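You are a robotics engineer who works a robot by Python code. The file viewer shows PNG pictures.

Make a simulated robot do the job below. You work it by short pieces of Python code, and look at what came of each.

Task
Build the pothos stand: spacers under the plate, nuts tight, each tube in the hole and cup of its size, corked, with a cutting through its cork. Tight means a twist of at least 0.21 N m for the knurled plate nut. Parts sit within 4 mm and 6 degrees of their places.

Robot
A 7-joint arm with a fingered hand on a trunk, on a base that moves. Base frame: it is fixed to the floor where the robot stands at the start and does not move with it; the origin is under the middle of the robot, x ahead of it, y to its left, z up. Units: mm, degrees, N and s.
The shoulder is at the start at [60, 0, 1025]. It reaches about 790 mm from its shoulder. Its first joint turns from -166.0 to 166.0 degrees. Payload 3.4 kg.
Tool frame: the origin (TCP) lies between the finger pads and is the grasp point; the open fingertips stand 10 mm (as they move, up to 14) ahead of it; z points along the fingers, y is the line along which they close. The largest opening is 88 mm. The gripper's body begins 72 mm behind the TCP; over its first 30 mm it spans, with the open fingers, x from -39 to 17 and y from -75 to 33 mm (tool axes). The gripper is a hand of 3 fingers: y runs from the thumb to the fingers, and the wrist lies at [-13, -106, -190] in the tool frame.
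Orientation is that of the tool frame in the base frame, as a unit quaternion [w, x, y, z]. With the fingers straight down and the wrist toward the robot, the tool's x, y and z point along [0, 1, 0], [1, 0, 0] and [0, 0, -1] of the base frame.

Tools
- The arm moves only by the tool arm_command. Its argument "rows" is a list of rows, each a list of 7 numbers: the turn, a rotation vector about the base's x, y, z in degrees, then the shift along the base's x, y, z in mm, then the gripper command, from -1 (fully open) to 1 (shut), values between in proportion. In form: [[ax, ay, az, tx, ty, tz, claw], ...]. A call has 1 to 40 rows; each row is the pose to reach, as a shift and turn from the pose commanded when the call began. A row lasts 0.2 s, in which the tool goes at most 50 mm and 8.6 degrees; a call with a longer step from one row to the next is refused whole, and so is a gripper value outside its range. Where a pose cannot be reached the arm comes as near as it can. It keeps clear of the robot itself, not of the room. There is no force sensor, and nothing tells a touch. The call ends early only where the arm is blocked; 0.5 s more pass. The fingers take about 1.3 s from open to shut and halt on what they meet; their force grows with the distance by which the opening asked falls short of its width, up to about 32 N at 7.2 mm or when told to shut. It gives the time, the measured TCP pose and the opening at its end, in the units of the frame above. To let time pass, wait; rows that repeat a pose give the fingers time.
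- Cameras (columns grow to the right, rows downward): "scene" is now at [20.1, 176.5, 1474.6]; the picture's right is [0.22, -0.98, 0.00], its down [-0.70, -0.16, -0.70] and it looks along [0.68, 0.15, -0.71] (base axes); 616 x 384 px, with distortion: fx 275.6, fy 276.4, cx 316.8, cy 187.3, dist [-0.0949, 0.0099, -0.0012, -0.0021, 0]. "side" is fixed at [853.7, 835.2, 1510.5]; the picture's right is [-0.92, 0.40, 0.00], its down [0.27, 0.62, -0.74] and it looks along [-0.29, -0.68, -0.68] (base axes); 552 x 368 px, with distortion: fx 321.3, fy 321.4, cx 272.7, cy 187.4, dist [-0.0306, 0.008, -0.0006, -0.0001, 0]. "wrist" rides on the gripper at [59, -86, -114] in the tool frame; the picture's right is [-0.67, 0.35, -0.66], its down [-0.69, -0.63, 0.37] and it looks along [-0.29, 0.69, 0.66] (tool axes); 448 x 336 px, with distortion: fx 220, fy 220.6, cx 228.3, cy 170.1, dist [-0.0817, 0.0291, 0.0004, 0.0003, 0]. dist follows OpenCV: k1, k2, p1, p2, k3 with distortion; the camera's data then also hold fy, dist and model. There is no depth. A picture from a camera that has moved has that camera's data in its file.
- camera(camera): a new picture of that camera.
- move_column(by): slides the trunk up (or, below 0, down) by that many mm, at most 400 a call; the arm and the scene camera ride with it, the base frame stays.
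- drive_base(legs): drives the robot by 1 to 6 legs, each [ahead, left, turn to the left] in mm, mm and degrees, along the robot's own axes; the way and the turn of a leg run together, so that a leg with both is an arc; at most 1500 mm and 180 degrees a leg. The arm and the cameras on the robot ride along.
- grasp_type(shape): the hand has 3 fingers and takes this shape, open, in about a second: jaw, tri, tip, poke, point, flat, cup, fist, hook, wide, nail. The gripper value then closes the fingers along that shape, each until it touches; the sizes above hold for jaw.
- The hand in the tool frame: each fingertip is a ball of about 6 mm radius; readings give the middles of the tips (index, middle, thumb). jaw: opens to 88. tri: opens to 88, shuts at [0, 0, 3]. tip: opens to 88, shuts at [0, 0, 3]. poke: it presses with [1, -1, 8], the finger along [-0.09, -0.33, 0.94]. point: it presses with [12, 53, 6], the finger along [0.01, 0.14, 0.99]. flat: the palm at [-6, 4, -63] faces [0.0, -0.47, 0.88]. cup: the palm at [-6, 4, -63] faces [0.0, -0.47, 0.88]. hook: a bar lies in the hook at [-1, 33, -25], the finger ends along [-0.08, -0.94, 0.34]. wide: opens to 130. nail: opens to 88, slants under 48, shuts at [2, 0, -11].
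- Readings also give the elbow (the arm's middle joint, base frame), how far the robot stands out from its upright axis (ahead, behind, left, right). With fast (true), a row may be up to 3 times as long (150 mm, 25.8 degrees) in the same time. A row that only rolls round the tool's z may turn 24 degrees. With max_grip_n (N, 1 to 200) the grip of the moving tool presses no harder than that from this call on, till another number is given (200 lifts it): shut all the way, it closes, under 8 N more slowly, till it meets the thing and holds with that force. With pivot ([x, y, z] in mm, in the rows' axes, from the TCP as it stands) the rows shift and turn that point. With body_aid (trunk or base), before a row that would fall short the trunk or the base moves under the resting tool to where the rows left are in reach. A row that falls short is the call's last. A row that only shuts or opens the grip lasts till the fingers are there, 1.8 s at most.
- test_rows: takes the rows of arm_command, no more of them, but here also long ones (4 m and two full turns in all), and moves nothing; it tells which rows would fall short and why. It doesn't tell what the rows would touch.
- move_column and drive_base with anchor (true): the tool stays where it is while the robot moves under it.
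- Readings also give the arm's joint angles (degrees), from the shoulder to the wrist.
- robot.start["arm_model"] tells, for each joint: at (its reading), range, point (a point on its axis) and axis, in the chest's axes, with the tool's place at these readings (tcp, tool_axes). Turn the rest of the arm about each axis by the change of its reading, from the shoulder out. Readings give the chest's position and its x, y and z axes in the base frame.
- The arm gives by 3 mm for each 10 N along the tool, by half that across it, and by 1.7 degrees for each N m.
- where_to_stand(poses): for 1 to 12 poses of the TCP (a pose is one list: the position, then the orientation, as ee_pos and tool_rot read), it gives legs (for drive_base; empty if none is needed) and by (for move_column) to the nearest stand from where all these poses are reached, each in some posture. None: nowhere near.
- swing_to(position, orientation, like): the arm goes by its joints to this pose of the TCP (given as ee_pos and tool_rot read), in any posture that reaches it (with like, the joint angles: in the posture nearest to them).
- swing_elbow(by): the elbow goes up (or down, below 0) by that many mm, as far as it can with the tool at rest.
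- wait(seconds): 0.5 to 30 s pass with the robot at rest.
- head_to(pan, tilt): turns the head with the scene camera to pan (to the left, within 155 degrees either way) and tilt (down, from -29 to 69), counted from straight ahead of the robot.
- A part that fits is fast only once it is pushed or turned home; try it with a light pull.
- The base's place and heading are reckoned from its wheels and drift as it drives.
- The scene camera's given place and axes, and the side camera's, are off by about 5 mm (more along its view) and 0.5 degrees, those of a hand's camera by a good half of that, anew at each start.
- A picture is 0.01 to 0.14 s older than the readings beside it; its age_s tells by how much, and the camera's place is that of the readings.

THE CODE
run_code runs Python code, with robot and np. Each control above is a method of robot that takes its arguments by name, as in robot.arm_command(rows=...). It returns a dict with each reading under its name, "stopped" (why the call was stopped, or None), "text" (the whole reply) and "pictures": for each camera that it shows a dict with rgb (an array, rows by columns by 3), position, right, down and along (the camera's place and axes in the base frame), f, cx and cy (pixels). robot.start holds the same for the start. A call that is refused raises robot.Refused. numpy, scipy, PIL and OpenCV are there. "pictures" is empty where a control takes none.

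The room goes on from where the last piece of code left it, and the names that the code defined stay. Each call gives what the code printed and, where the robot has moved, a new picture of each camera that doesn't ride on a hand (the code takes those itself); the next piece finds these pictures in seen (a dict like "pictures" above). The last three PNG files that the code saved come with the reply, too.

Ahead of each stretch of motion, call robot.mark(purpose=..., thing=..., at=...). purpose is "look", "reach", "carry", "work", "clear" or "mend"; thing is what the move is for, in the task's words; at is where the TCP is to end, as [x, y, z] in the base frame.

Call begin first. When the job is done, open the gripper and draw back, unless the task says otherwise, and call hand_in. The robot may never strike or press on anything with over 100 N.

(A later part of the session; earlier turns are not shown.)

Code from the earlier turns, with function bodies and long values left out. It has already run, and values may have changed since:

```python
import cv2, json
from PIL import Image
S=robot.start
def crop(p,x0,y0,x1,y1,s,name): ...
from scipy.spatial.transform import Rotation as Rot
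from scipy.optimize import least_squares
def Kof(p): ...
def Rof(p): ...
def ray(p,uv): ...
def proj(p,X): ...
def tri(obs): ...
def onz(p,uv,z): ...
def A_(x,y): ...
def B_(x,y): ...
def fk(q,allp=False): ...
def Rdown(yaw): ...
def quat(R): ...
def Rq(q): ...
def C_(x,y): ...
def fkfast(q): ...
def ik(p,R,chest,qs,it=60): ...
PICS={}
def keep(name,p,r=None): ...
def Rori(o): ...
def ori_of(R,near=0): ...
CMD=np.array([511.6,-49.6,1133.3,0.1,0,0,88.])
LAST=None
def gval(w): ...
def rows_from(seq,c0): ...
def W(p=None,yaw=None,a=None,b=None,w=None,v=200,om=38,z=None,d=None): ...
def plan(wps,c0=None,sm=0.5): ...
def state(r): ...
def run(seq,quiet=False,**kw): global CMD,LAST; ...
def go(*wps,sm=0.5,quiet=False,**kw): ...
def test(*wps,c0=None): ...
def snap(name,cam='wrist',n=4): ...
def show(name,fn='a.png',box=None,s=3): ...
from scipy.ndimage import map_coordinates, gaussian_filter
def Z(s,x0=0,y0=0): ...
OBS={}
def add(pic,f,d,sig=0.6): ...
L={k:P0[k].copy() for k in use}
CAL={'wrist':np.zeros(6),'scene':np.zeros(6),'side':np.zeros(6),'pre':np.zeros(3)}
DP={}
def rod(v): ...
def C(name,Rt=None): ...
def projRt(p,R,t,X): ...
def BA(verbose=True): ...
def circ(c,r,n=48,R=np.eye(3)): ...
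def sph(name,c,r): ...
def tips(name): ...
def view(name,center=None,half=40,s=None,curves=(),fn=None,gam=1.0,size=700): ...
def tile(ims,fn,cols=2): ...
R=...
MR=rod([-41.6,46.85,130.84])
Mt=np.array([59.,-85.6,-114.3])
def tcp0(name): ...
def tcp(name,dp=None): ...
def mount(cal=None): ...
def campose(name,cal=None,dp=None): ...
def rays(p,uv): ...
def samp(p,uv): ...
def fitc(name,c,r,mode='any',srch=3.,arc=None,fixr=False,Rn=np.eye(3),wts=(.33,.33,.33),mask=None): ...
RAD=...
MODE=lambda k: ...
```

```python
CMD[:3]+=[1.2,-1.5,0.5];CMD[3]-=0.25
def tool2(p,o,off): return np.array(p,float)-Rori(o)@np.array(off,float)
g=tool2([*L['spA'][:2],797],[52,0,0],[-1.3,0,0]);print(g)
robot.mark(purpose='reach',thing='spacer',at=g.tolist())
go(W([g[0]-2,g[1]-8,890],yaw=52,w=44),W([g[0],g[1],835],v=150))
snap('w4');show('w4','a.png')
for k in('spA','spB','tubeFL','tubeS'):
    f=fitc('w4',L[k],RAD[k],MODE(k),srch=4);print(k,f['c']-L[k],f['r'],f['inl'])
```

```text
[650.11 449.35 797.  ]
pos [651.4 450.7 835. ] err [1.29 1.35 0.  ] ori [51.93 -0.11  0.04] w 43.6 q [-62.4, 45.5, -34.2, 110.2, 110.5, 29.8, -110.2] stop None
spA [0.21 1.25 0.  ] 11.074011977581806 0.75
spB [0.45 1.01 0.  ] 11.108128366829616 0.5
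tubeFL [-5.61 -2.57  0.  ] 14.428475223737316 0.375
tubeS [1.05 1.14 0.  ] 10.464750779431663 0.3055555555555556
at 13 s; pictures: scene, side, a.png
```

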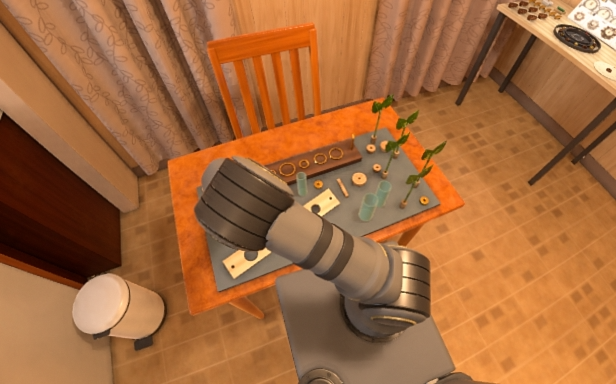

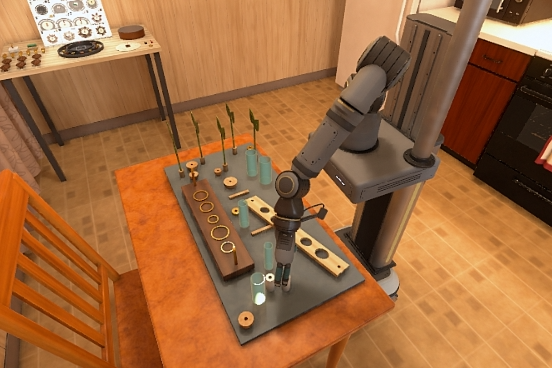

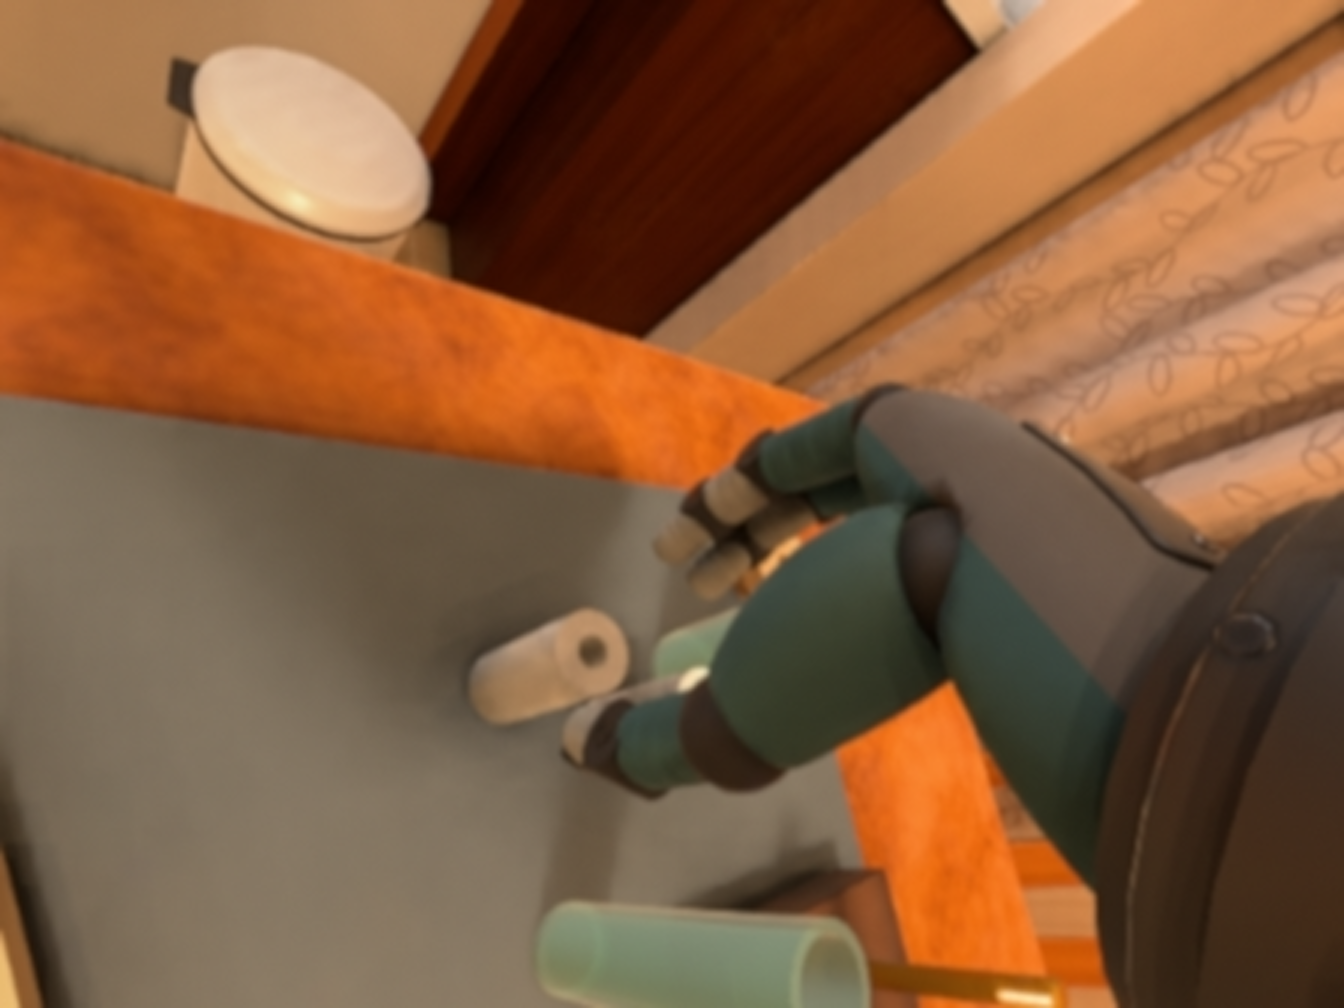

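```python
f=fitc('w4',L['spA'],11.1,'bright',srch=4);OBS[('w4','spA')]=(*f['uv'],.3)
go(W([g[0]-0.4,g[1]+0.3,797],v=80))
snap('w5')
go(W(w=0),sm=0.1,max_grip_n=15);print(LAST['fingertips'])
snap('w6')
def cyl(c,r,h,R=np.eye(3)): return [circ(c,r,R=R),circ(np.array(c)-R[:,2]*h,r,R=R)]
tile([view(n,tcp(n)[1]+[0,0,-10],50,curves=cyl(L['spA']+[.2,1,0],11,50)+[sph(n,t,6) for t in tips(n)],gam=.7) for n in('w5','w6')]+[view(n,tcp(n)[1]+[0,0,-10],50,gam=.7) for n in('w5','w6')],'a.png')
```

```text
pos [649.7 451.6 796. ] err [-0.01  1.95 -1.  ] ori [51.93 -0.11  0.04] w 43.6 q [-61.7, 52.6, -32.8, 108.0, 120.1, 31.7, -117.1] stop None
pos [649.8 451.4 796.1] err [ 0.09  1.75 -0.9 ] ori [51.93 -0.11  0.04] w 15.7 q [-61.7, 52.6, -32.8, 108.1, 120.2, 31.8, -117.1] stop None
[[4.6, 11.6, 2.3], [-8.7, 14.3, 3.3], [-0.2, -12.8, 1.8]]
at 17 s; pictures: scene, side, a.png
```

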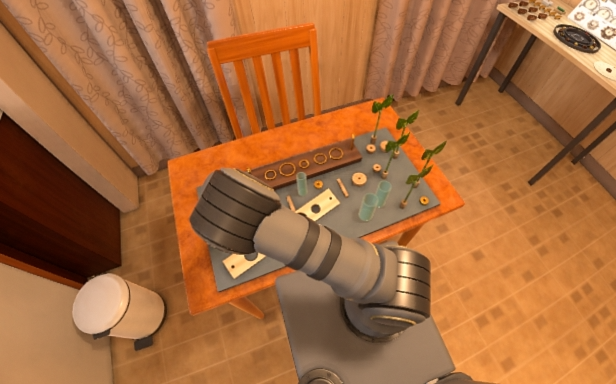

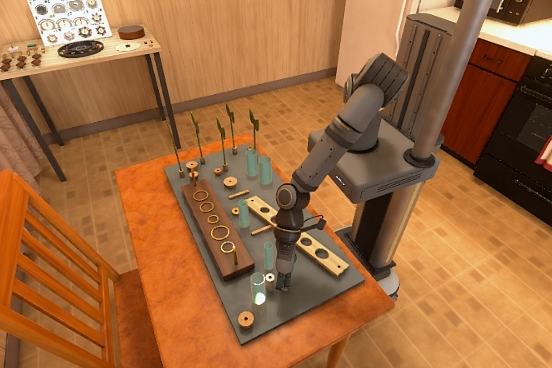

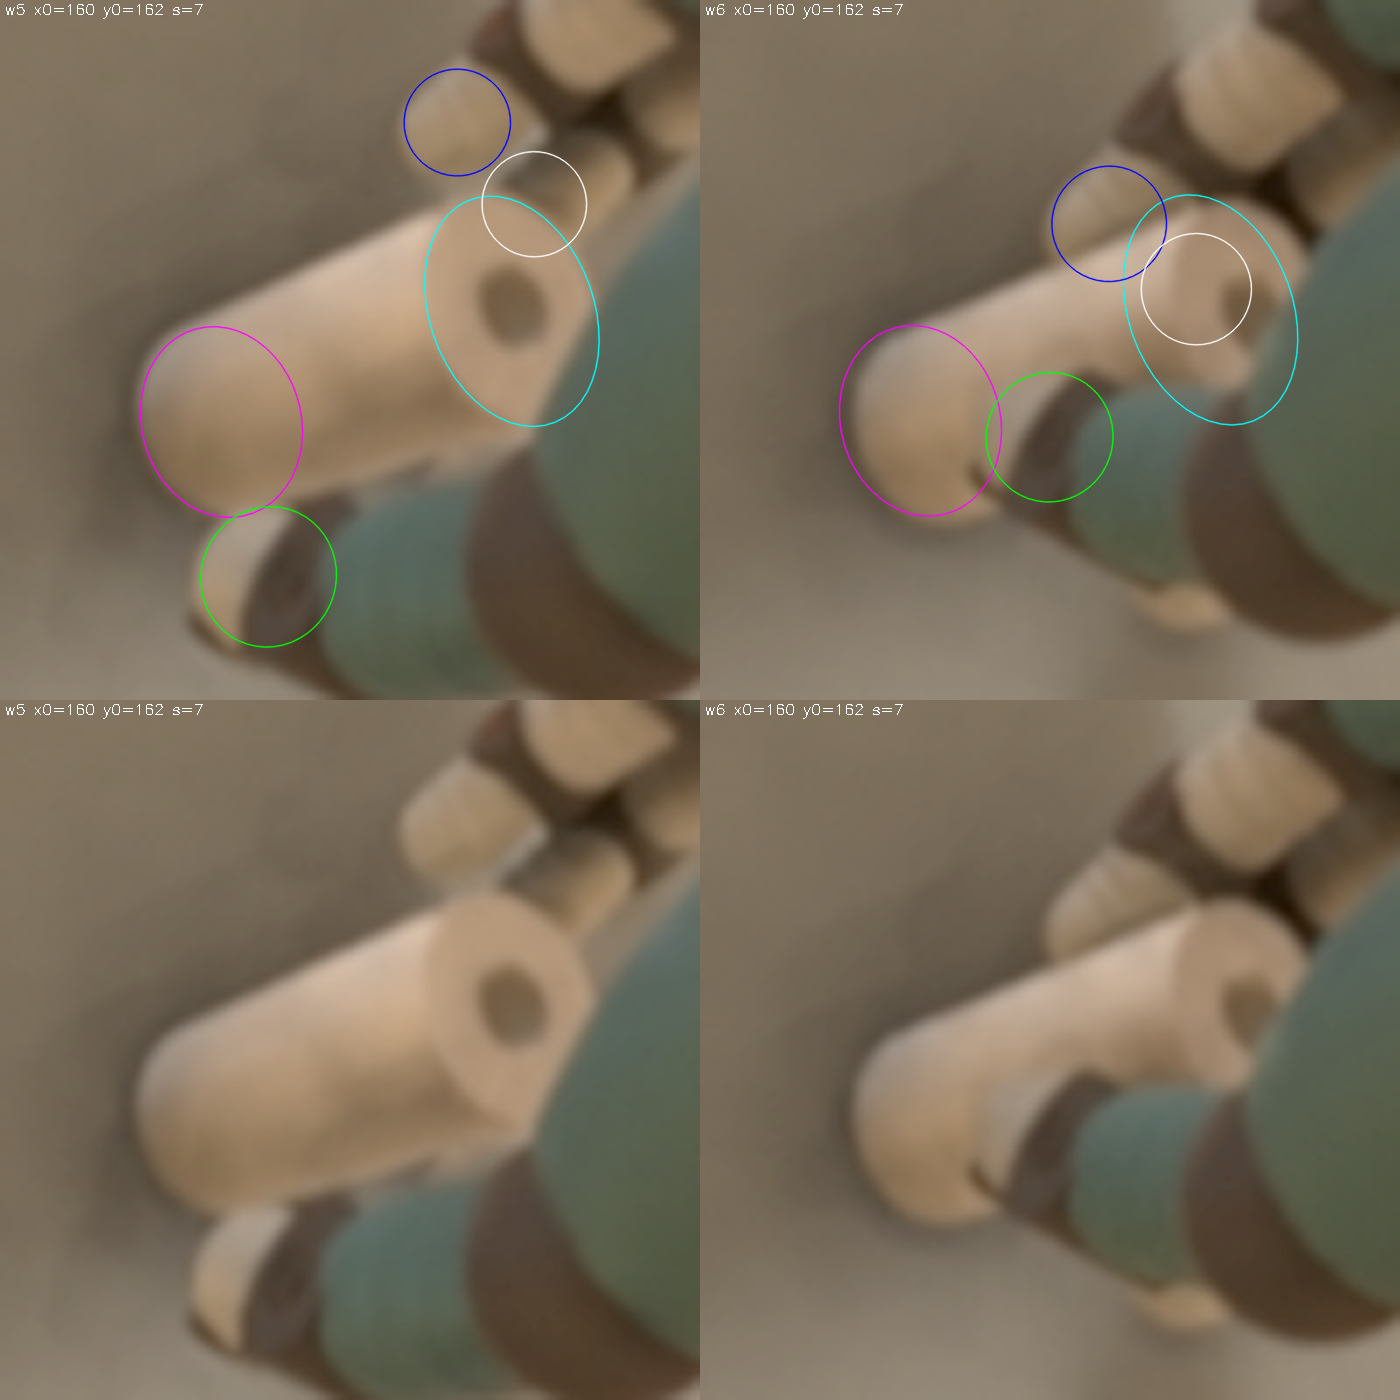

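```python
from matplotlib.path import Path as MPath
```

```text
Traceback (most recent call last):
  File "code15", line 2, in <module>
    from matplotlib.path import Path as MPath
ModuleNotFoundError: No module named 'matplotlib'
at 17 s; pictures: none, as the robot has not moved
```

```python
HP=(np.array([(850,505),(785,545),(735,602),(706,668),(674,715),(684,775),(740,798),(795,770),(950,690),(1100,900),(1100,1008),(1344,1008),(1344,490),(1230,540),(1030,415),(890,378),(852,395)])/3).astype(np.float32)
def handmask(name,extra=()):
    p=C(name)
    if p['cam']!='wrist':return lambda u:np.ones(len(u),bool)
    M=np.zeros(p['rgb'].shape[:2],np.uint8);cv2.fillPoly(M,[np.round(HP).astype(np.int32)],1)
    t=proj(p,tips(name)[2])[0];cv2.line(M,tuple(np.round(t+[3,3]).astype(int).tolist()),(243,243),1,27)
    for e in extra:cv2.fillPoly(M,[np.round(np.array(e)).astype(np.int32)],1)
    M=cv2.dilate(M,np.ones((3,3),np.uint8))
    return lambda u:M[np.clip(np.round(u[:,1]).astype(int),0,M.shape[0]-1),np.clip(np.round(u[:,0]).astype(int),0,M.shape[1]-1)]==0
def cylpts(c,R,rt,rb,h,cam,parts='tbs',hole=None,n=48,srange=(.05,.95)):
    """c top centre, R[:,2] up axis; returns points and tangents"""
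    up=R[:,2];th=np.arange(n)*2*np.pi/n;d=np.outer(np.cos(th),R[:,0])+np.outer(np.sin(th),R[:,1]);tn=np.cross(up,d);P=[];T=[];K=[]
    v=cam-c;vh=v-up*(v@up);D=np.linalg.norm(vh);e1=vh/D;e2=np.cross(up,e1)
    ca=np.clip((rt+(rt-rb)/h*(v@up))/D,-1,1);al=np.arccos(ca)
    def arc(a0,a1,m): 
        a=np.linspace(a0,a1,m);dd=np.outer(np.cos(a),e1)+np.outer(np.sin(a),e2);return dd,np.cross(up,dd)
    if 't' in parts:dd,tt=arc(0,2*np.pi*(1-1/n),n);P.append(c+rt*dd);T.append(tt);K+=['t']*n
    if 'u' in parts:dd,tt=arc(al,2*np.pi-al,n//2);P.append(c+rt*dd);T.append(tt);K+=['t']*(n//2)
    if hole:dd,tt=arc(0,2*np.pi*(1-2/n),n//2);P.append(c+hole*dd);T.append(tt);K+=['h']*(n//2)
    if 'b' in parts:dd,tt=arc(-al,al,n//2);P.append(c-up*h+rb*dd);T.append(tt);K+=['b']*(n//2)
    if 's' in parts:
        for sg in(-1,1):
            dd=np.cos(al)*e1+sg*np.sin(al)*e2;a=c+rt*dd;b=c-up*h+rb*dd;m=max(6,int(h/2));s=np.linspace(*srange,m)[:,None]
            P.append(a+(b-a)*s);T.append(np.tile((b-a)/np.linalg.norm(b-a),(m,1)));K+=['s']*m
    return np.vstack(P),np.vstack(T),np.array(K)
def edgefit(model,x0,sig,names,masks=None,srs=(5,3,2,1.5,1.5),ridge='',thr=4,spx=.35,quiet=False):
    """model(x,name,campos)->P,T,K in base frame"""
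    x0=np.array(x0,float);x=x0.copy();sig=np.array(sig,float);cams={n:C(n) for n in names};masks=masks or {}
    mk={n:masks.get(n) or handmask(n) for n in names}
    for sr in srs:
        dat={}
        for n in names:
            p=cams[n];P,T,K=model(x,n,p['position']);u=proj(p,P);t=proj(p,P+T*.1)-u;t/=np.linalg.norm(t,axis=1)[:,None];nn=np.c_[t[:,1],-t[:,0]]
            s_=sr if p['cam']=='wrist' else max(1.25,sr/2)
            ss=np.arange(-s_-1.5,s_+1.51,.25);I=samp(p,(u[:,None]+ss[None,:,None]*nn[:,None]).reshape(-1,2)).reshape(len(u),len(ss),3);k=6
            E=np.linalg.norm(I[:,k+3:-k+3]-I[:,k-3:-k-3],axis=2);G=I.mean(2);Er=2*G[:,k:-k]-G[:,:-2*k]-G[:,2*k:];isr=np.array([c in ridge for c in K]);E[isr]=Er[isr]
            s2=ss[k:-k];pk=np.zeros_like(E,bool);pk[:,1:-1]=(E[:,1:-1]>=E[:,:-2])&(E[:,1:-1]>=E[:,2:])
            i=np.clip((np.where(pk,E,0)*np.exp(-.5*(s2/s_)**2)).argmax(1),1,len(s2)-2);a=np.arange(len(u));e0,e1,e2=E[a,i-1],E[a,i],E[a,i+1]
            s=s2[i]+np.clip(.125*(e0-e2)/(e0-2*e1+e2-1e-9),-.25,.25);q=u+s[:,None]*nn;hh,ww=p['rgb'].shape[:2]
            ok=pk[a,i]&(e1>thr)&mk[n](q)&mk[n](u)&(u[:,0]>2)&(u[:,0]<ww-3)&(u[:,1]>2)&(u[:,1]<hh-3)
            dens=np.clip(np.linalg.norm(np.gradient(u,axis=0),axis=1)/3,0,1)
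            dat[n]=(q,nn,ok,np.sqrt(np.clip(e1/25,0,1)*dens))
        def f(x,det=False):
            res=[];D={}
            for n in names:
                q,nn,ok,w=dat[n];e=((proj(cams[n],model(x,n,cams[n]['position'])[0])-q)*nn).sum(1);D[n]=e;c=max(.5,sr/4)
                res.append((np.sign(e)*c*np.sqrt(np.log1p((e/c)**2))*w/spx)[ok])
            return D if det else np.concatenate(res+[(x-x0)/sig])
        r=least_squares(f,x,method='lm',diff_step=None);x=r.x
    D=f(x,True);sd=np.sqrt(np.diag(np.linalg.inv(r.jac.T@r.jac)))
    info={n:dict(pts=dat[n][0][dat[n][2]],e=D[n][dat[n][2]],model=model(x,n,cams[n]['position'])[0]) for n in names}
    if not quiet:print('fit',x,'sd',sd,{n:(len(info[n]['e']),round(float(np.median(np.abs(info[n]['e']))),2)) for n in names if len(info[n]['e'])})
    return x,info
def fview(name,info,center=None,half=50,gam=.7,size=700):
    p=C(name);u=proj(p,info[name]['model']);c=(u.min(0)+u.max(0))/2 if center is None else (proj(p,center)[0] if len(center)==3 else np.array(center))
    im=view(name,c,half,gam=gam,size=size);s=max(1,size//(2*half));o=np.round(c).astype(int)-half
    for q in u:cv2.circle(im,tuple(np.round(((q-o+.5)*s-.5)*16).astype(int).tolist()),20,(0,255,255),-1,cv2.LINE_AA,4)
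    for q,e in zip(info[name]['pts'],info[name]['e']):cv2.circle(im,tuple(np.round(((q-o+.5)*s-.5)*16).astype(int).tolist()),20,(0,0,255) if abs(e)<.6 else (255,0,0),-1,cv2.LINE_AA,4)
    return im
def wcyl(parts='tbs',hole=None,**k):  # x: top xyz, tilt x,y, rt, rb, h
    return lambda x,n,cam:cylpts(x[:3],rod([x[3],x[4],0]),x[5],x[5]+x[6],x[7],cam,parts,hole,**k)
def inhand(x,R,t): return t+R@x[:3],R@rod([x[3],x[4],0])@np.diag([1,-1,-1.])
def hcyl(parts='tbs',hole=None,**k):
    def m(x,n,cam):
        c,R=inhand(x,*tcp(n));return cylpts(c,R,x[5],x[5]+x[6],x[7],cam,parts,hole,**k)
    return m
x,i4=edgefit(wcyl(hole=4.2),[651.3,449.8,810.5,0,0,11,0,50],[2,2,.2,.01,.01,1,.01,3],['w4'])
x,i5=edgefit(wcyl(hole=4.2),[651.3,449.8,810.5,0,0,11,0,50],[2,2,.2,.01,.01,1,.01,3],['w5'])
R,t=tcp('w5');print('tool',R.T@(x[:3]-t))
xs,i6=edgefit(hcyl(hole=4.2),[-4,2,-15,0,0,x[5],0,x[7]],[3,3,1.5,6,6,.02,.01,.05],['w6'])
tile([fview('w4',i4),fview('w5',i5),fview('w6',i6),view('w4',(335,325),50)],'a.png')
tile([view(n,P+[0,6,30],h,gam=.8,size=460) for P,ns in((np.array([751,342,790.]),(('w2',25),('wr1',25),('sd1',16))),(np.array([777,-8,790.]),(('wr0',25),('wr1',25),('sc1',16)))) for n,h in ns],'b.png',3)
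```

```text
Traceback (most recent call last):
  File "code16", line 68, in <module>
    x,i4=edgefit(wcyl(hole=4.2),[651.3,449.8,810.5,0,0,11,0,50],[2,2,.2,.01,.01,1,.01,3],['w4'])
         ~~~~~~~^^^^^^^^^^^^^^^^^^^^^^^^^^^^^^^^^^^^^^^^^^^^^^^^^^^^^^^^^^^^^^^^^^^^^^^^^^^^^^^^
  File "code16", line 50, in edgefit
    r=least_squares(f,x,method='lm',diff_step=None);x=r.x
  File "code16", line 47, in f
    q,nn,ok,w=dat[n];e=((proj(cams[n],model(x,n,cams[n]['position'])[0])-q)*nn).sum(1);D[n]=e;c=max(.5,sr/4)
                         ~~~~~~~~~~~~~~~~~~~~~~~~~~~~~~~~~~~~~~~~~~~~~~~^~
ValueError: operands could not be broadcast together with shapes (144,2) (146,2)
at 17 s; pictures: none, as the robot has not moved
```

```python
def cylpts(c,R,rt,rb,h,cam,parts='tbs',hole=None,n=48,srange=(.05,.95),m=24):
    up=R[:,2];P=[];T=[];K=[]
    v=cam-c;vh=v-up*(v@up);D=np.linalg.norm(vh);e1=vh/D;e2=np.cross(up,e1)
    ca=np.clip((rt+(rt-rb)/h*(v@up))/D,-1,1);al=np.arccos(ca)
    def arc(a0,a1,m): 
        a=np.linspace(a0,a1,m);dd=np.outer(np.cos(a),e1)+np.outer(np.sin(a),e2);return dd,np.cross(up,dd)
    if 't' in parts:dd,tt=arc(0,2*np.pi*(1-1/n),n);P.append(c+rt*dd);T.append(tt);K+=['t']*n
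    if 'u' in parts:dd,tt=arc(al,2*np.pi-al,n//2);P.append(c+rt*dd);T.append(tt);K+=['t']*(n//2)
    if hole:dd,tt=arc(0,2*np.pi*(1-2/n),n//2);P.append(c+hole*dd);T.append(tt);K+=['h']*(n//2)
    if 'b' in parts:dd,tt=arc(-al,al,n//2);P.append(c-up*h+rb*dd);T.append(tt);K+=['b']*(n//2)
    if 's' in parts:
        for sg in(-1,1):
            dd=np.cos(al)*e1+sg*np.sin(al)*e2;a=c+rt*dd;b=c-up*h+rb*dd;s=np.linspace(*srange,m)[:,None]
            P.append(a+(b-a)*s);T.append(np.tile((b-a)/np.linalg.norm(b-a),(m,1)));K+=['s']*m
    return np.vstack(P),np.vstack(T),np.array(K)
x,i4=edgefit(wcyl(hole=4.2),[651.3,449.8,810.5,0,0,11,0,50],[2,2,.2,.01,.01,1,.01,3],['w4'])
x,i5=edgefit(wcyl(hole=4.2),[651.3,449.8,810.5,0,0,11,0,50],[2,2,.2,.01,.01,1,.01,3],['w5'])
R,t=tcp('w5');print('tool',R.T@(x[:3]-t))
xs,i6=edgefit(hcyl(hole=4.2),[-4,2,-15,0,0,x[5],0,x[7]],[3,3,1.5,6,6,.02,.01,.05],['w6'])
tile([fview('w4',i4),fview('w5',i5),fview('w6',i6),view('w4',(335,325),50)],'a.png')
tile([view(n,P+[0,6,30],h,gam=.8,size=460) for P,ns in((np.array([751,342,790.]),(('w2',25),('wr1',25),('sd1',16))),(np.array([777,-8,790.]),(('wr0',25),('wr1',25),('sc1',16)))) for n,h in ns],'b.png',3)
```

```text
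fit [651.3  449.84 810.49   0.     0.    11.14   0.    49.44] sd [0.16 0.07 0.2  0.01 0.01 0.05 0.01 0.36] {'w4': (142, 0.14)}
fit [651.13 449.9  810.5    0.     0.    11.17   0.    49.73] sd [0.21 0.08 0.2  0.01 0.01 0.06 0.01 0.26] {'w5': (110, 0.15)}
tool [ -1.44  -0.33 -13.86]
fit [ -5.28   1.44 -15.11   2.49   2.87  11.17  -0.    49.73] sd [0.3  0.55 0.61 0.34 0.2  0.02 0.01 0.05] {'w6': (87, 0.08)}
at 17 s; pictures: a.png, b.png
```

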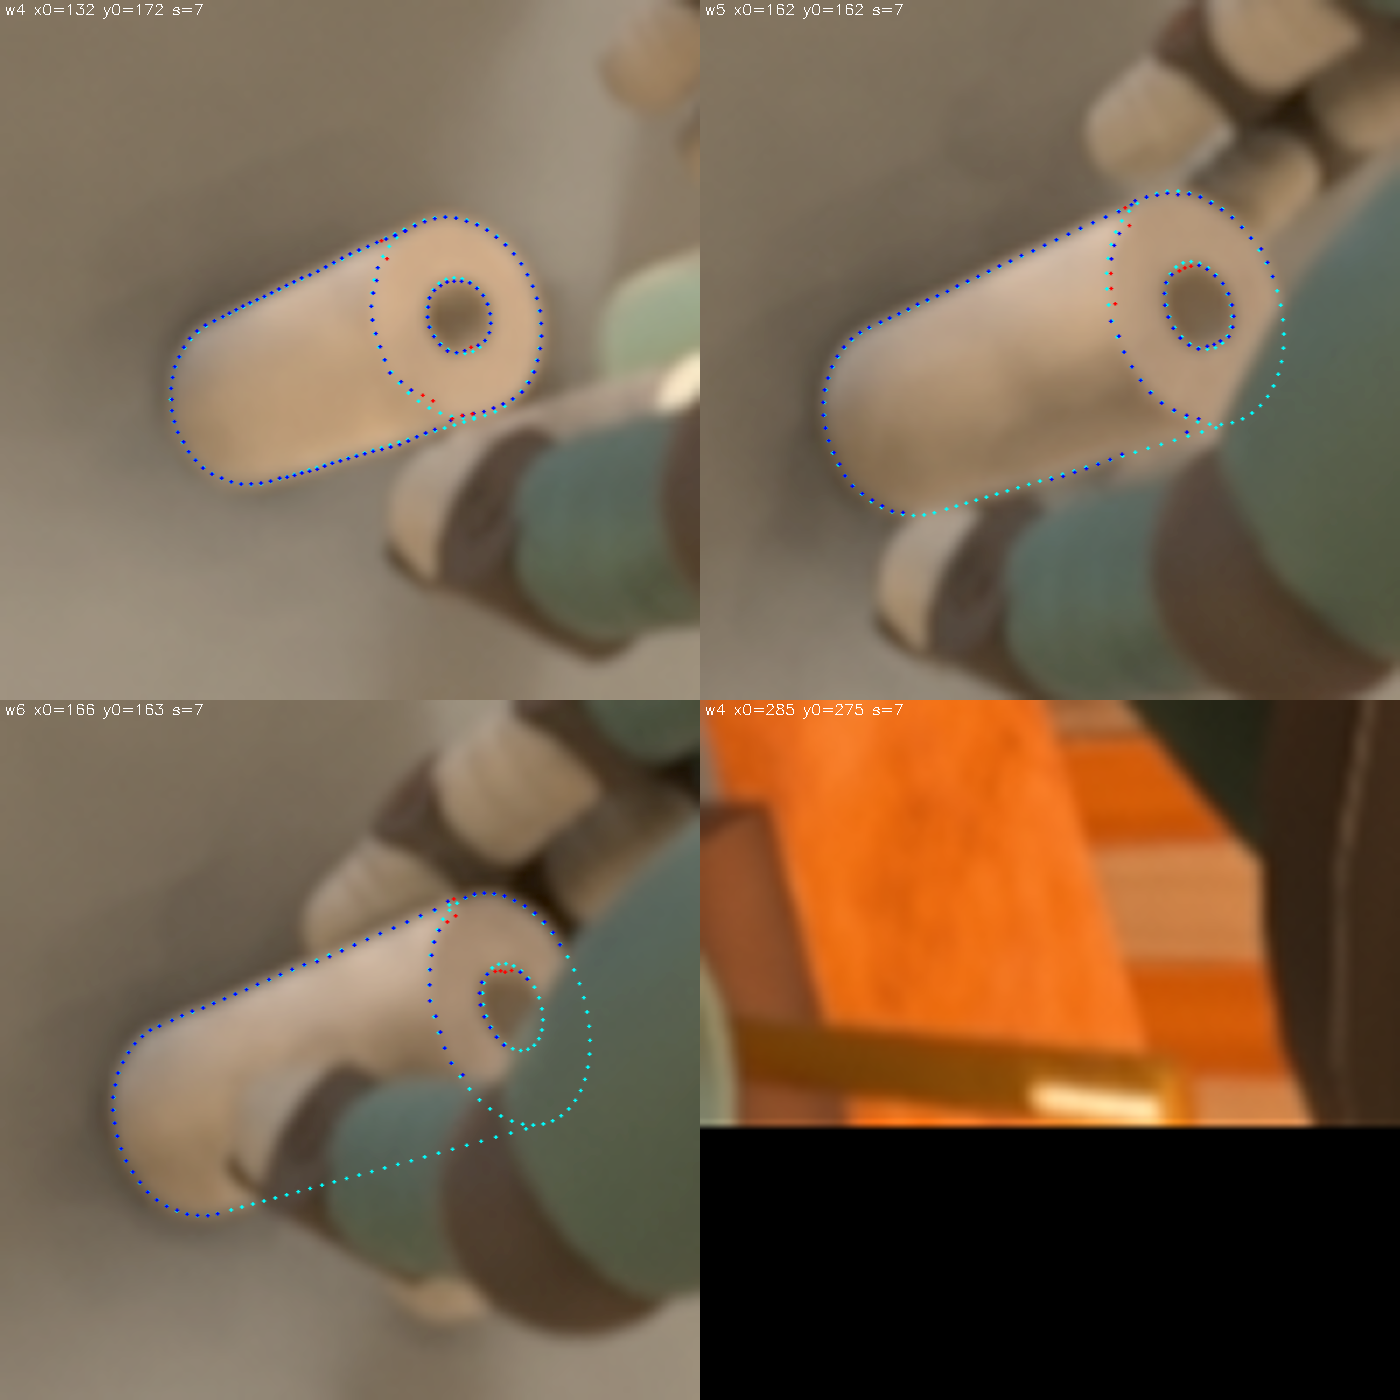

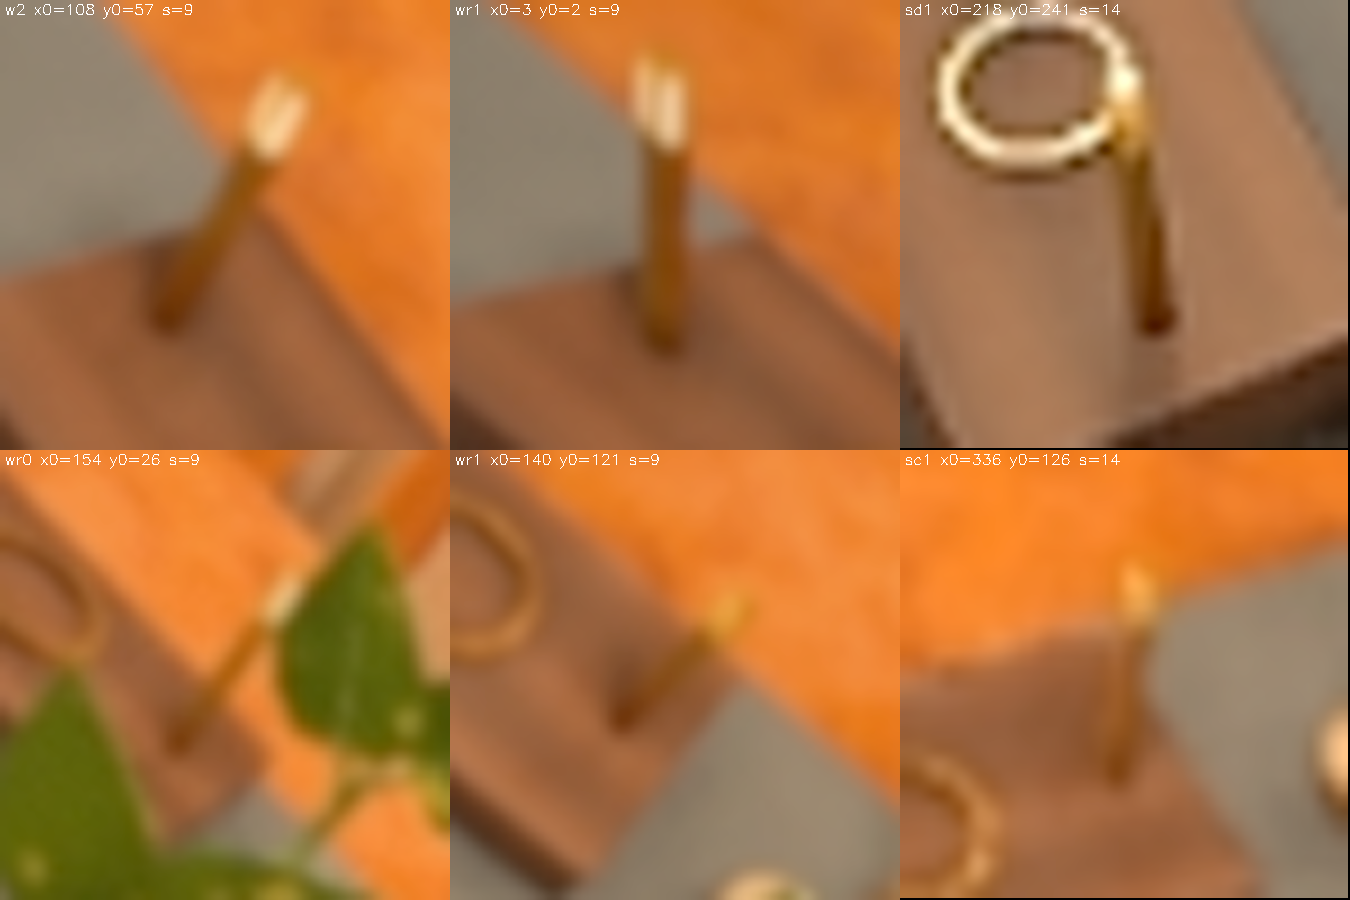

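```python
OBS[('w5','spA')]=(*proj(C('w5'),x[:3])[0],.25)
def postm(x,n,cam): return cylpts(x[:3],np.eye(3),x[3],x[3],x[2]-x[4],cam,'sb',n=16,srange=(.3,.95))
xL,iL=edgefit(postm,[749.1,348.3,858,3.5,786],[2,2,.01,1,3],['w2','wr1','sd1','sc1','sc0','w4'],srs=(2,1.5,1.5))
xR,iR=edgefit(postm,[775.3,.1,858,3.5,786],[2,2,.01,1,3],['wr1','sc1','sc0','wr0'],srs=(2,1.5,1.5))
print(tri([(C('w2'),Z(9,108,57)(283,83)),(C('wr1'),Z(9,3,2)(659-450,66)),(C('sd1'),Z(14,218,241)(1124-900,78))]))
print(tri([(C('wr1'),Z(9,140,121)(742-450,602-450)),(C('sc1'),Z(14,336,126)(1141-900,575-450))]))
def level(xh,yaw):
    """hand orientation that stands the held axis upright"""
    u=rod([xh[3],xh[4],0])@[0,0,1.]
    r=least_squares(lambda ab:(Rori([yaw,*ab])@u)[:2],[0,0]);return np.array([yaw,*r.x])
def botof(xh): return xh[:3]+rod([xh[3],xh[4],0])@[0,0,xh[7]]
o=level(xs,5);tgt=tool2([*xL[:2],872],o,botof(xs));print(o,tgt)
robot.mark(purpose='carry',thing='spacer',at=(tgt-[0,0,85]).tolist())
go(W(z=905,v=130),W([700,385,925],yaw=22,a=o[1],b=o[2]))
snap('w7');snap('sd7','side')
xs2,i7=edgefit(hcyl(hole=4.2),xs,[3,3,1.5,6,6,.02,.01,.05],['w7'])
xs3,i7s=edgefit(hcyl(hole=4.2),xs,[3,3,1.5,6,6,.02,.01,.05],['w7','sd7'])
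tile([fview('w7',i7,half=70),fview('sd7',i7s,half=25)],'a.png');show('w7','b.png')
```

```text
fit [749.63 348.89 858.     3.71 787.9 ] sd [0.12 0.06 0.01 0.05 0.47] {'w2': (52, 0.18), 'wr1': (56, 0.2), 'sd1': (56, 0.13), 'sc1': (56, 0.41), 'sc0': (56, 0.48), 'w4': (49, 0.15)}
fit [774.42  -0.32 858.     3.61 789.53] sd [0.64 0.18 0.01 0.17 1.09] {'wr1': (54, 0.17), 'sc1': (51, 0.33), 'sc0': (56, 0.27), 'wr0': (55, 0.17)}
(array([747.31, 348.4 , 861.18]), [1.7941155433872875, 0.16871354514027603, 1.6908705152346462])
(array([775.97,   0.34, 859.69]), [0.18647649619986764, 0.18647649619981732])
[ 5.   -2.48 -2.87] [748.46 353.32 906.33]
pos [701.4 387.8 925.6] err [1.4 2.8 0.6] ori [22.07 -2.46 -2.63] w 15.7 q [-72.4, 33.5, -48.8, 114.3, 80.9, 12.9, -61.6] stop None
fit [ -5.23   1.08 -15.14   2.22   3.58  11.17   0.    49.73] sd [0.31 0.53 0.61 0.32 0.2  0.02 0.01 0.05] {'w7': (86, 0.1)}
fit [ -5.81   2.06 -13.99   2.64   3.79  11.17   0.    49.74] sd [0.13 0.19 0.22 0.2  0.17 0.02 0.01 0.05] {'w7': (88, 0.14), 'sd7': (141, 0.28)}
at 19 s; pictures: scene, side, a.png, b.png
```

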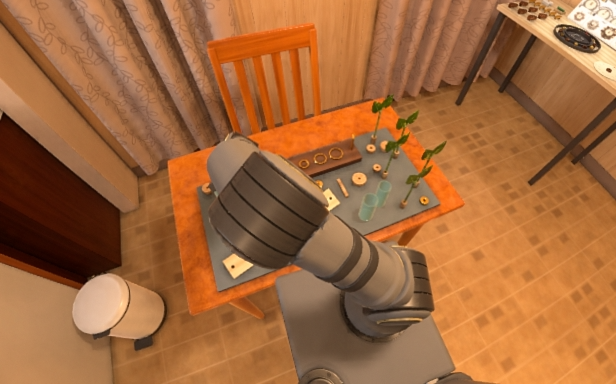

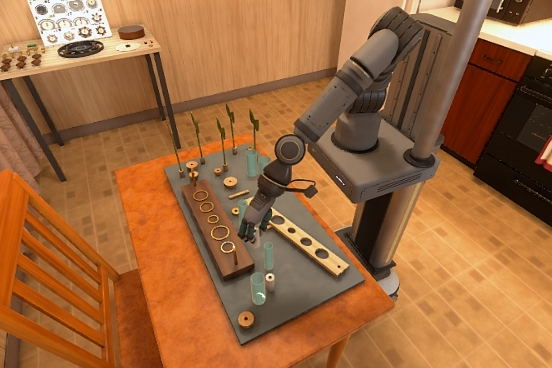

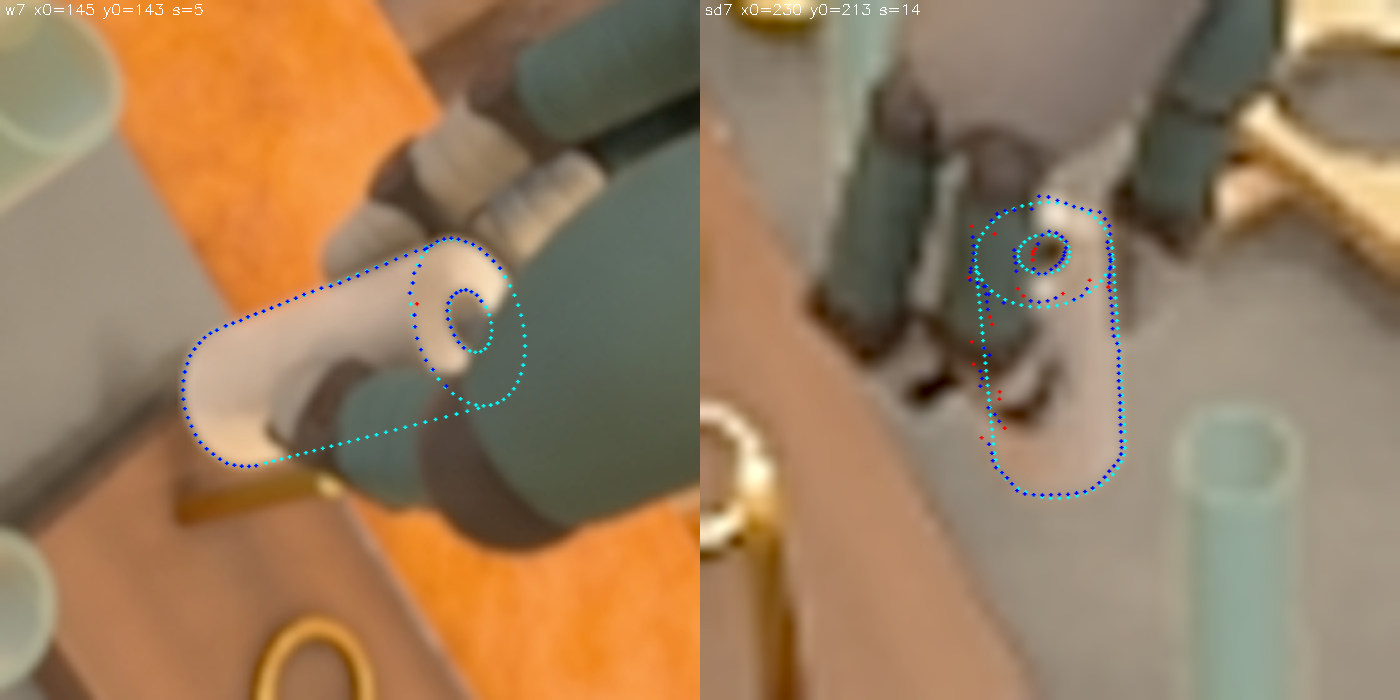

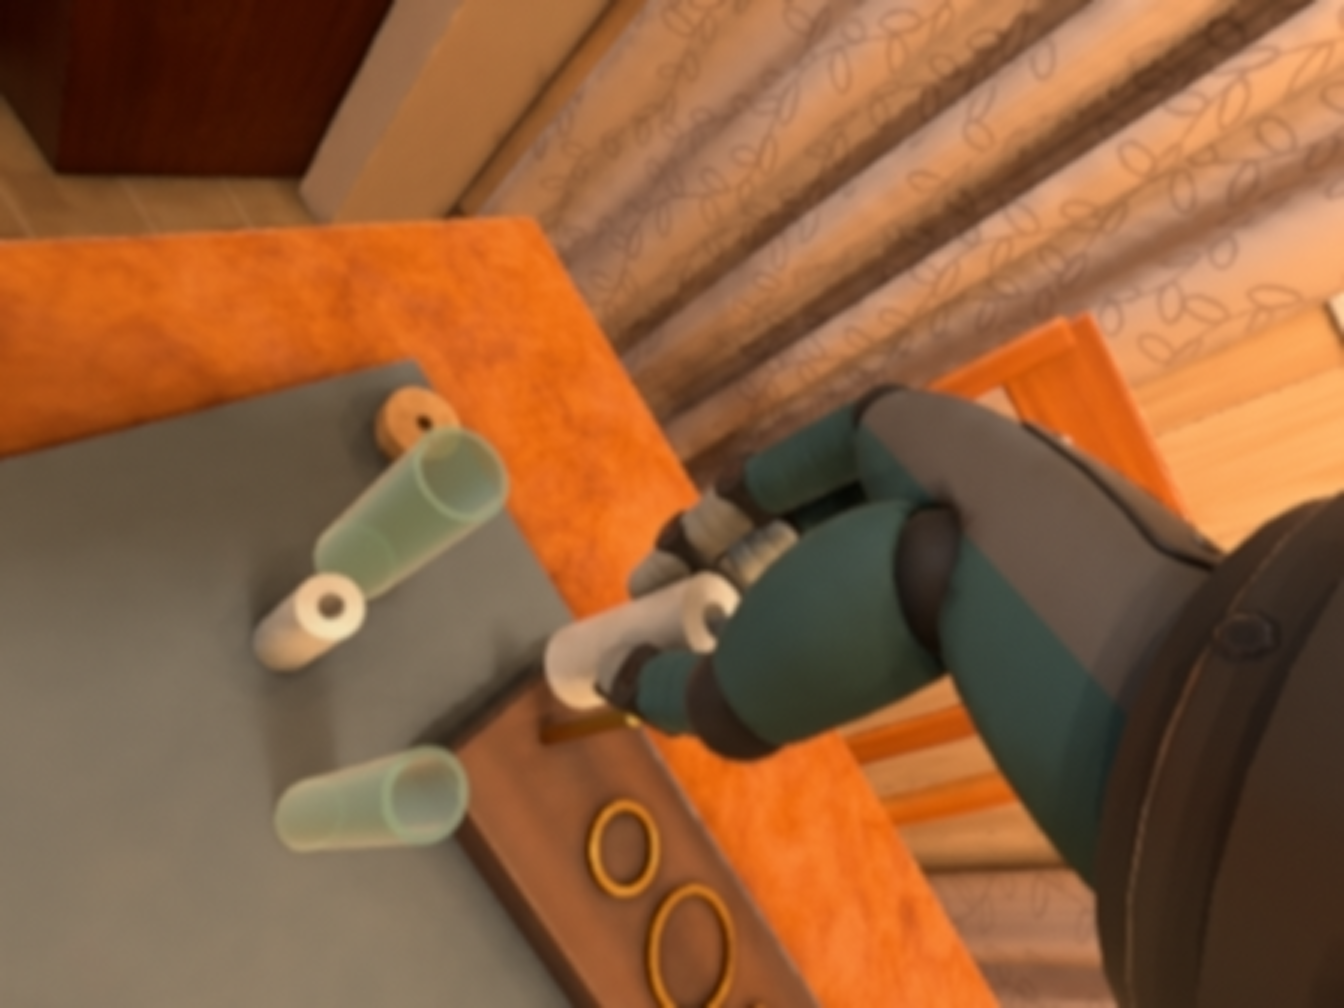

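```python
RAD.update(cup1=17,cup2=24.5,cup3=14.5,cup4=19.5,cup5=22,h1=20,h2=17.5,h3=12.4,h4=22.5,h5=14.9,spA=11.15,spB=11.15,nutA=14,nutB=14,corkBig=23.3,corkL=20.7,corkFL=18.1,corkM=15.6,corkS=13.1,tubeBig=20.5,tubeL=18,tubeFL=15.5,tubeM=13,tubeS=10.5)
GONE={'spA'}
def auto(name,feats=None,srch=3,mininl=.6,v=True):
    p=C(name);mk=handmask(name);h,w=p['rgb'].shape[:2];out=[]
    for k in feats or RAD:
        if k in GONE or k[:3]=='nut':continue
        c=(L[k]-p['position'])@Rof(p)
        if c[2]<50 or np.hypot(c[0],c[1])/c[2]>1.5:continue
        u=proj(p,circ(L[k],RAD[k]));vis=(mk(u)&(u[:,0]>2)&(u[:,0]<w-3)&(u[:,1]>2)&(u[:,1]<h-3)).mean()
        if vis<.65:continue
        try:f=fitc(name,L[k],RAD[k],MODE(k),srch=srch,mask=mk)
        except Exception as e:continue
        good=f['inl']>mininl and abs(f['r']-RAD[k])<.6
        if good:OBS[(name,k)]=(*f['uv'],.25 if f['inl']>.85 else .4)
        out.append(f"{k}{'' if good else '(x)'} {np.round((f['c']-L[k])[:2],1)} i{f['inl']:.2f}")
    if v:print(name,'; '.join(out))
def loc(name):
    ob=[(k[1],v) for k,v in OBS.items() if k[0]==name]
    if ob:
        X=np.array([L[k] for k,v in ob]);uv=np.array([v for k,v in ob])
        def f(d):
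            e=(projRt(PICS[name],*campose(name,None,d),X)-uv[:,:2])/uv[:,2:];nr=np.linalg.norm(e,axis=1,keepdims=True)+1e-9
            return np.r_[(e*np.sqrt(np.log1p((nr/2.5)**2))*2.5/nr).ravel(),d/([.7]*3+[.12]*3)]
        DP[name]=least_squares(f,np.zeros(6),method='lm').x
    R,t=tcp(name);c=PICS[name]['cmd'];print(name,'n',len(ob),'dp',DP.get(name),'true-cmd',t-c[:3],ori_of(R,c[3])-c[3:6])
    return t-c[:3]
auto('w7');auto('w4');BA(1)
for n in('w2','w3','w4','w5','w7'):loc(n)
xL,iL=edgefit(postm,[749.1,348.3,860,3.5,786],[2,2,.01,1,3],['w2','wr1','sd1','w4','w7'],srs=(2,1.5,1.5),masks={'w7':handmask('w7',[[(180,200),(230,200),(230,235),(180,238)]])})
xs,i7=edgefit(hcyl(hole=4.2),xs,[3,3,1.5,6,6,.02,.01,.05],['w7']);print(botof(xs),botof(xs3))
o=level(xs,15);e=loc('w7');tgt=tool2([*xL[:2],870],o,botof(xs))-e;print(o,tgt)
go(W(tgt+[-4,3,8],*o,v=120),W(tgt,v=50))
snap('w8');snap('sd8','side');auto('w8');loc('w8');show('w8','b.png')
```

```text
w7 cup1 [0.4 0.8] i1.00; cup2 [0.9 0.4] i0.78; spB [0.7 1. ] i0.89; corkFL [1.4 1.3] i0.96; tubeFL [1.6 1.5] i0.82; tubeS(x) [0.2 0.9] i0.64
w4 
{'wrist': array([-1.26, -1.82, -0.68, -0.06,  0.17, -0.04]), 'scene': array([-0.66,  0.56,  1.75, -0.15, -0.63, -0.25]), 'side': array([-2.28,  4.22, -0.35,  0.21,  0.1 , -0.1 ]), 'pre': array([ 0.44,  0.43, -0.02])} sd wrist [1.32 1.31 2.25 0.15 0.15 0.12]
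sc0 [ 0.25  0.11 -0.15  0.03  0.04  0.03] rms 0.14 []
sc1 [-0.21  0.05  0.13 -0.01 -0.02  0.03] rms 0.12 []
sd1 [ 0.  0. -0. -0.  0. -0.] rms 0.2 [('matNR', [-0.9, 0.1])]
w2 [ 0.16  0.14 -0.16  0.05 -0.01 -0.02] rms 0.2 [('cup2', [0.7, -0.5])]
w3 [-0.01  0.37  0.34  0.06 -0.06  0.01] rms 0.32 [('tubeFL', [0.6, -0.9])]
w4 [-0.03 -0.08 -0.04 -0.    0.    0.  ] rms 0.02 []
w5 [ 0.09 -0.18  0.03  0.    0.   -0.  ] rms 0.02 []
w7 [-0.12 -0.13 -0.22 -0.04  0.03  0.04] rms 0.1 []
wr0 [-0.06 -0.02 -0.06 -0.05  0.03  0.02] rms 0.27 []
wr1 [-0.04 -0.15  0.12 -0.01  0.01 -0.05] rms 0.19 [('cup2', [0.5, -0.8])]
w2 n 17 dp [ 0.19  0.18 -0.16  0.04 -0.   -0.02] true-cmd [ 1.16 -1.24  0.95] [-0.51 -0.15  0.22]
w3 n 7 dp [ 0.04  0.45  0.4   0.03 -0.04  0.  ] true-cmd [ 1.75 -1.22  0.86] [-0.17  0.16 -0.21]
w4 n 1 dp [-0.03 -0.09 -0.04 -0.    0.    0.  ] true-cmd [1.95 0.39 0.46] [-0.04 -0.06  0.05]
w5 n 1 dp [ 0.09 -0.19  0.03  0.    0.   -0.  ] true-cmd [ 0.59  1.23 -0.32] [-0.03 -0.1   0.03]
w7 n 5 dp [-0.15 -0.15 -0.28 -0.03  0.01  0.03] true-cmd [1.52 2.61 0.44] [ 0.11 -0.03  0.15]
fit [748.99 348.65 860.     3.68 788.39] sd [0.12 0.06 0.01 0.05 0.41] {'w2': (52, 0.16), 'wr1': (56, 0.17), 'sd1': (56, 0.14), 'w4': (47, 0.19), 'w7': (42, 0.42)}
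fit [ -5.17   0.5  -15.09   2.18   3.6   11.17   0.    49.73] sd [0.31 0.54 0.62 0.32 0.2  0.02 0.01 0.05] {'w7': (86, 0.1)}
[-2.05 -1.39 34.5 ] [-2.52 -0.23 35.58]
w7 n 5 dp [-0.15 -0.15 -0.28 -0.03  0.01  0.03] true-cmd [1.52 2.61 0.44] [ 0.11 -0.03  0.15]
[15.   -2.18 -3.6 ] [746.46 350.14 903.89]
pos [747.6 352.2 902.8] err [ 1.14  2.06 -1.09] ori [14.96 -2.47 -3.6 ] w 15.6 q [-63.6, 42.1, -47.1, 107.0, 82.5, 14.1, -58.3] stop None
w8 cup1 [-0.7  0.2] i1.00; cup2 [-0.4  0.2] i0.83; spB [-0.4 -0. ] i0.88; corkFL [-0.2  0. ] i0.90; tubeFL [-0.  -0.5] i0.64; tubeS(x) [-0.5 -0.1] i0.71
w8 n 5 dp [ 0.29  0.2   0.18 -0.08 -0.03  0.03] true-cmd [ 1.15  1.38 -0.61] [ 0.03 -0.25 -0.1 ]
at 21 s; pictures: scene, side, b.png
```

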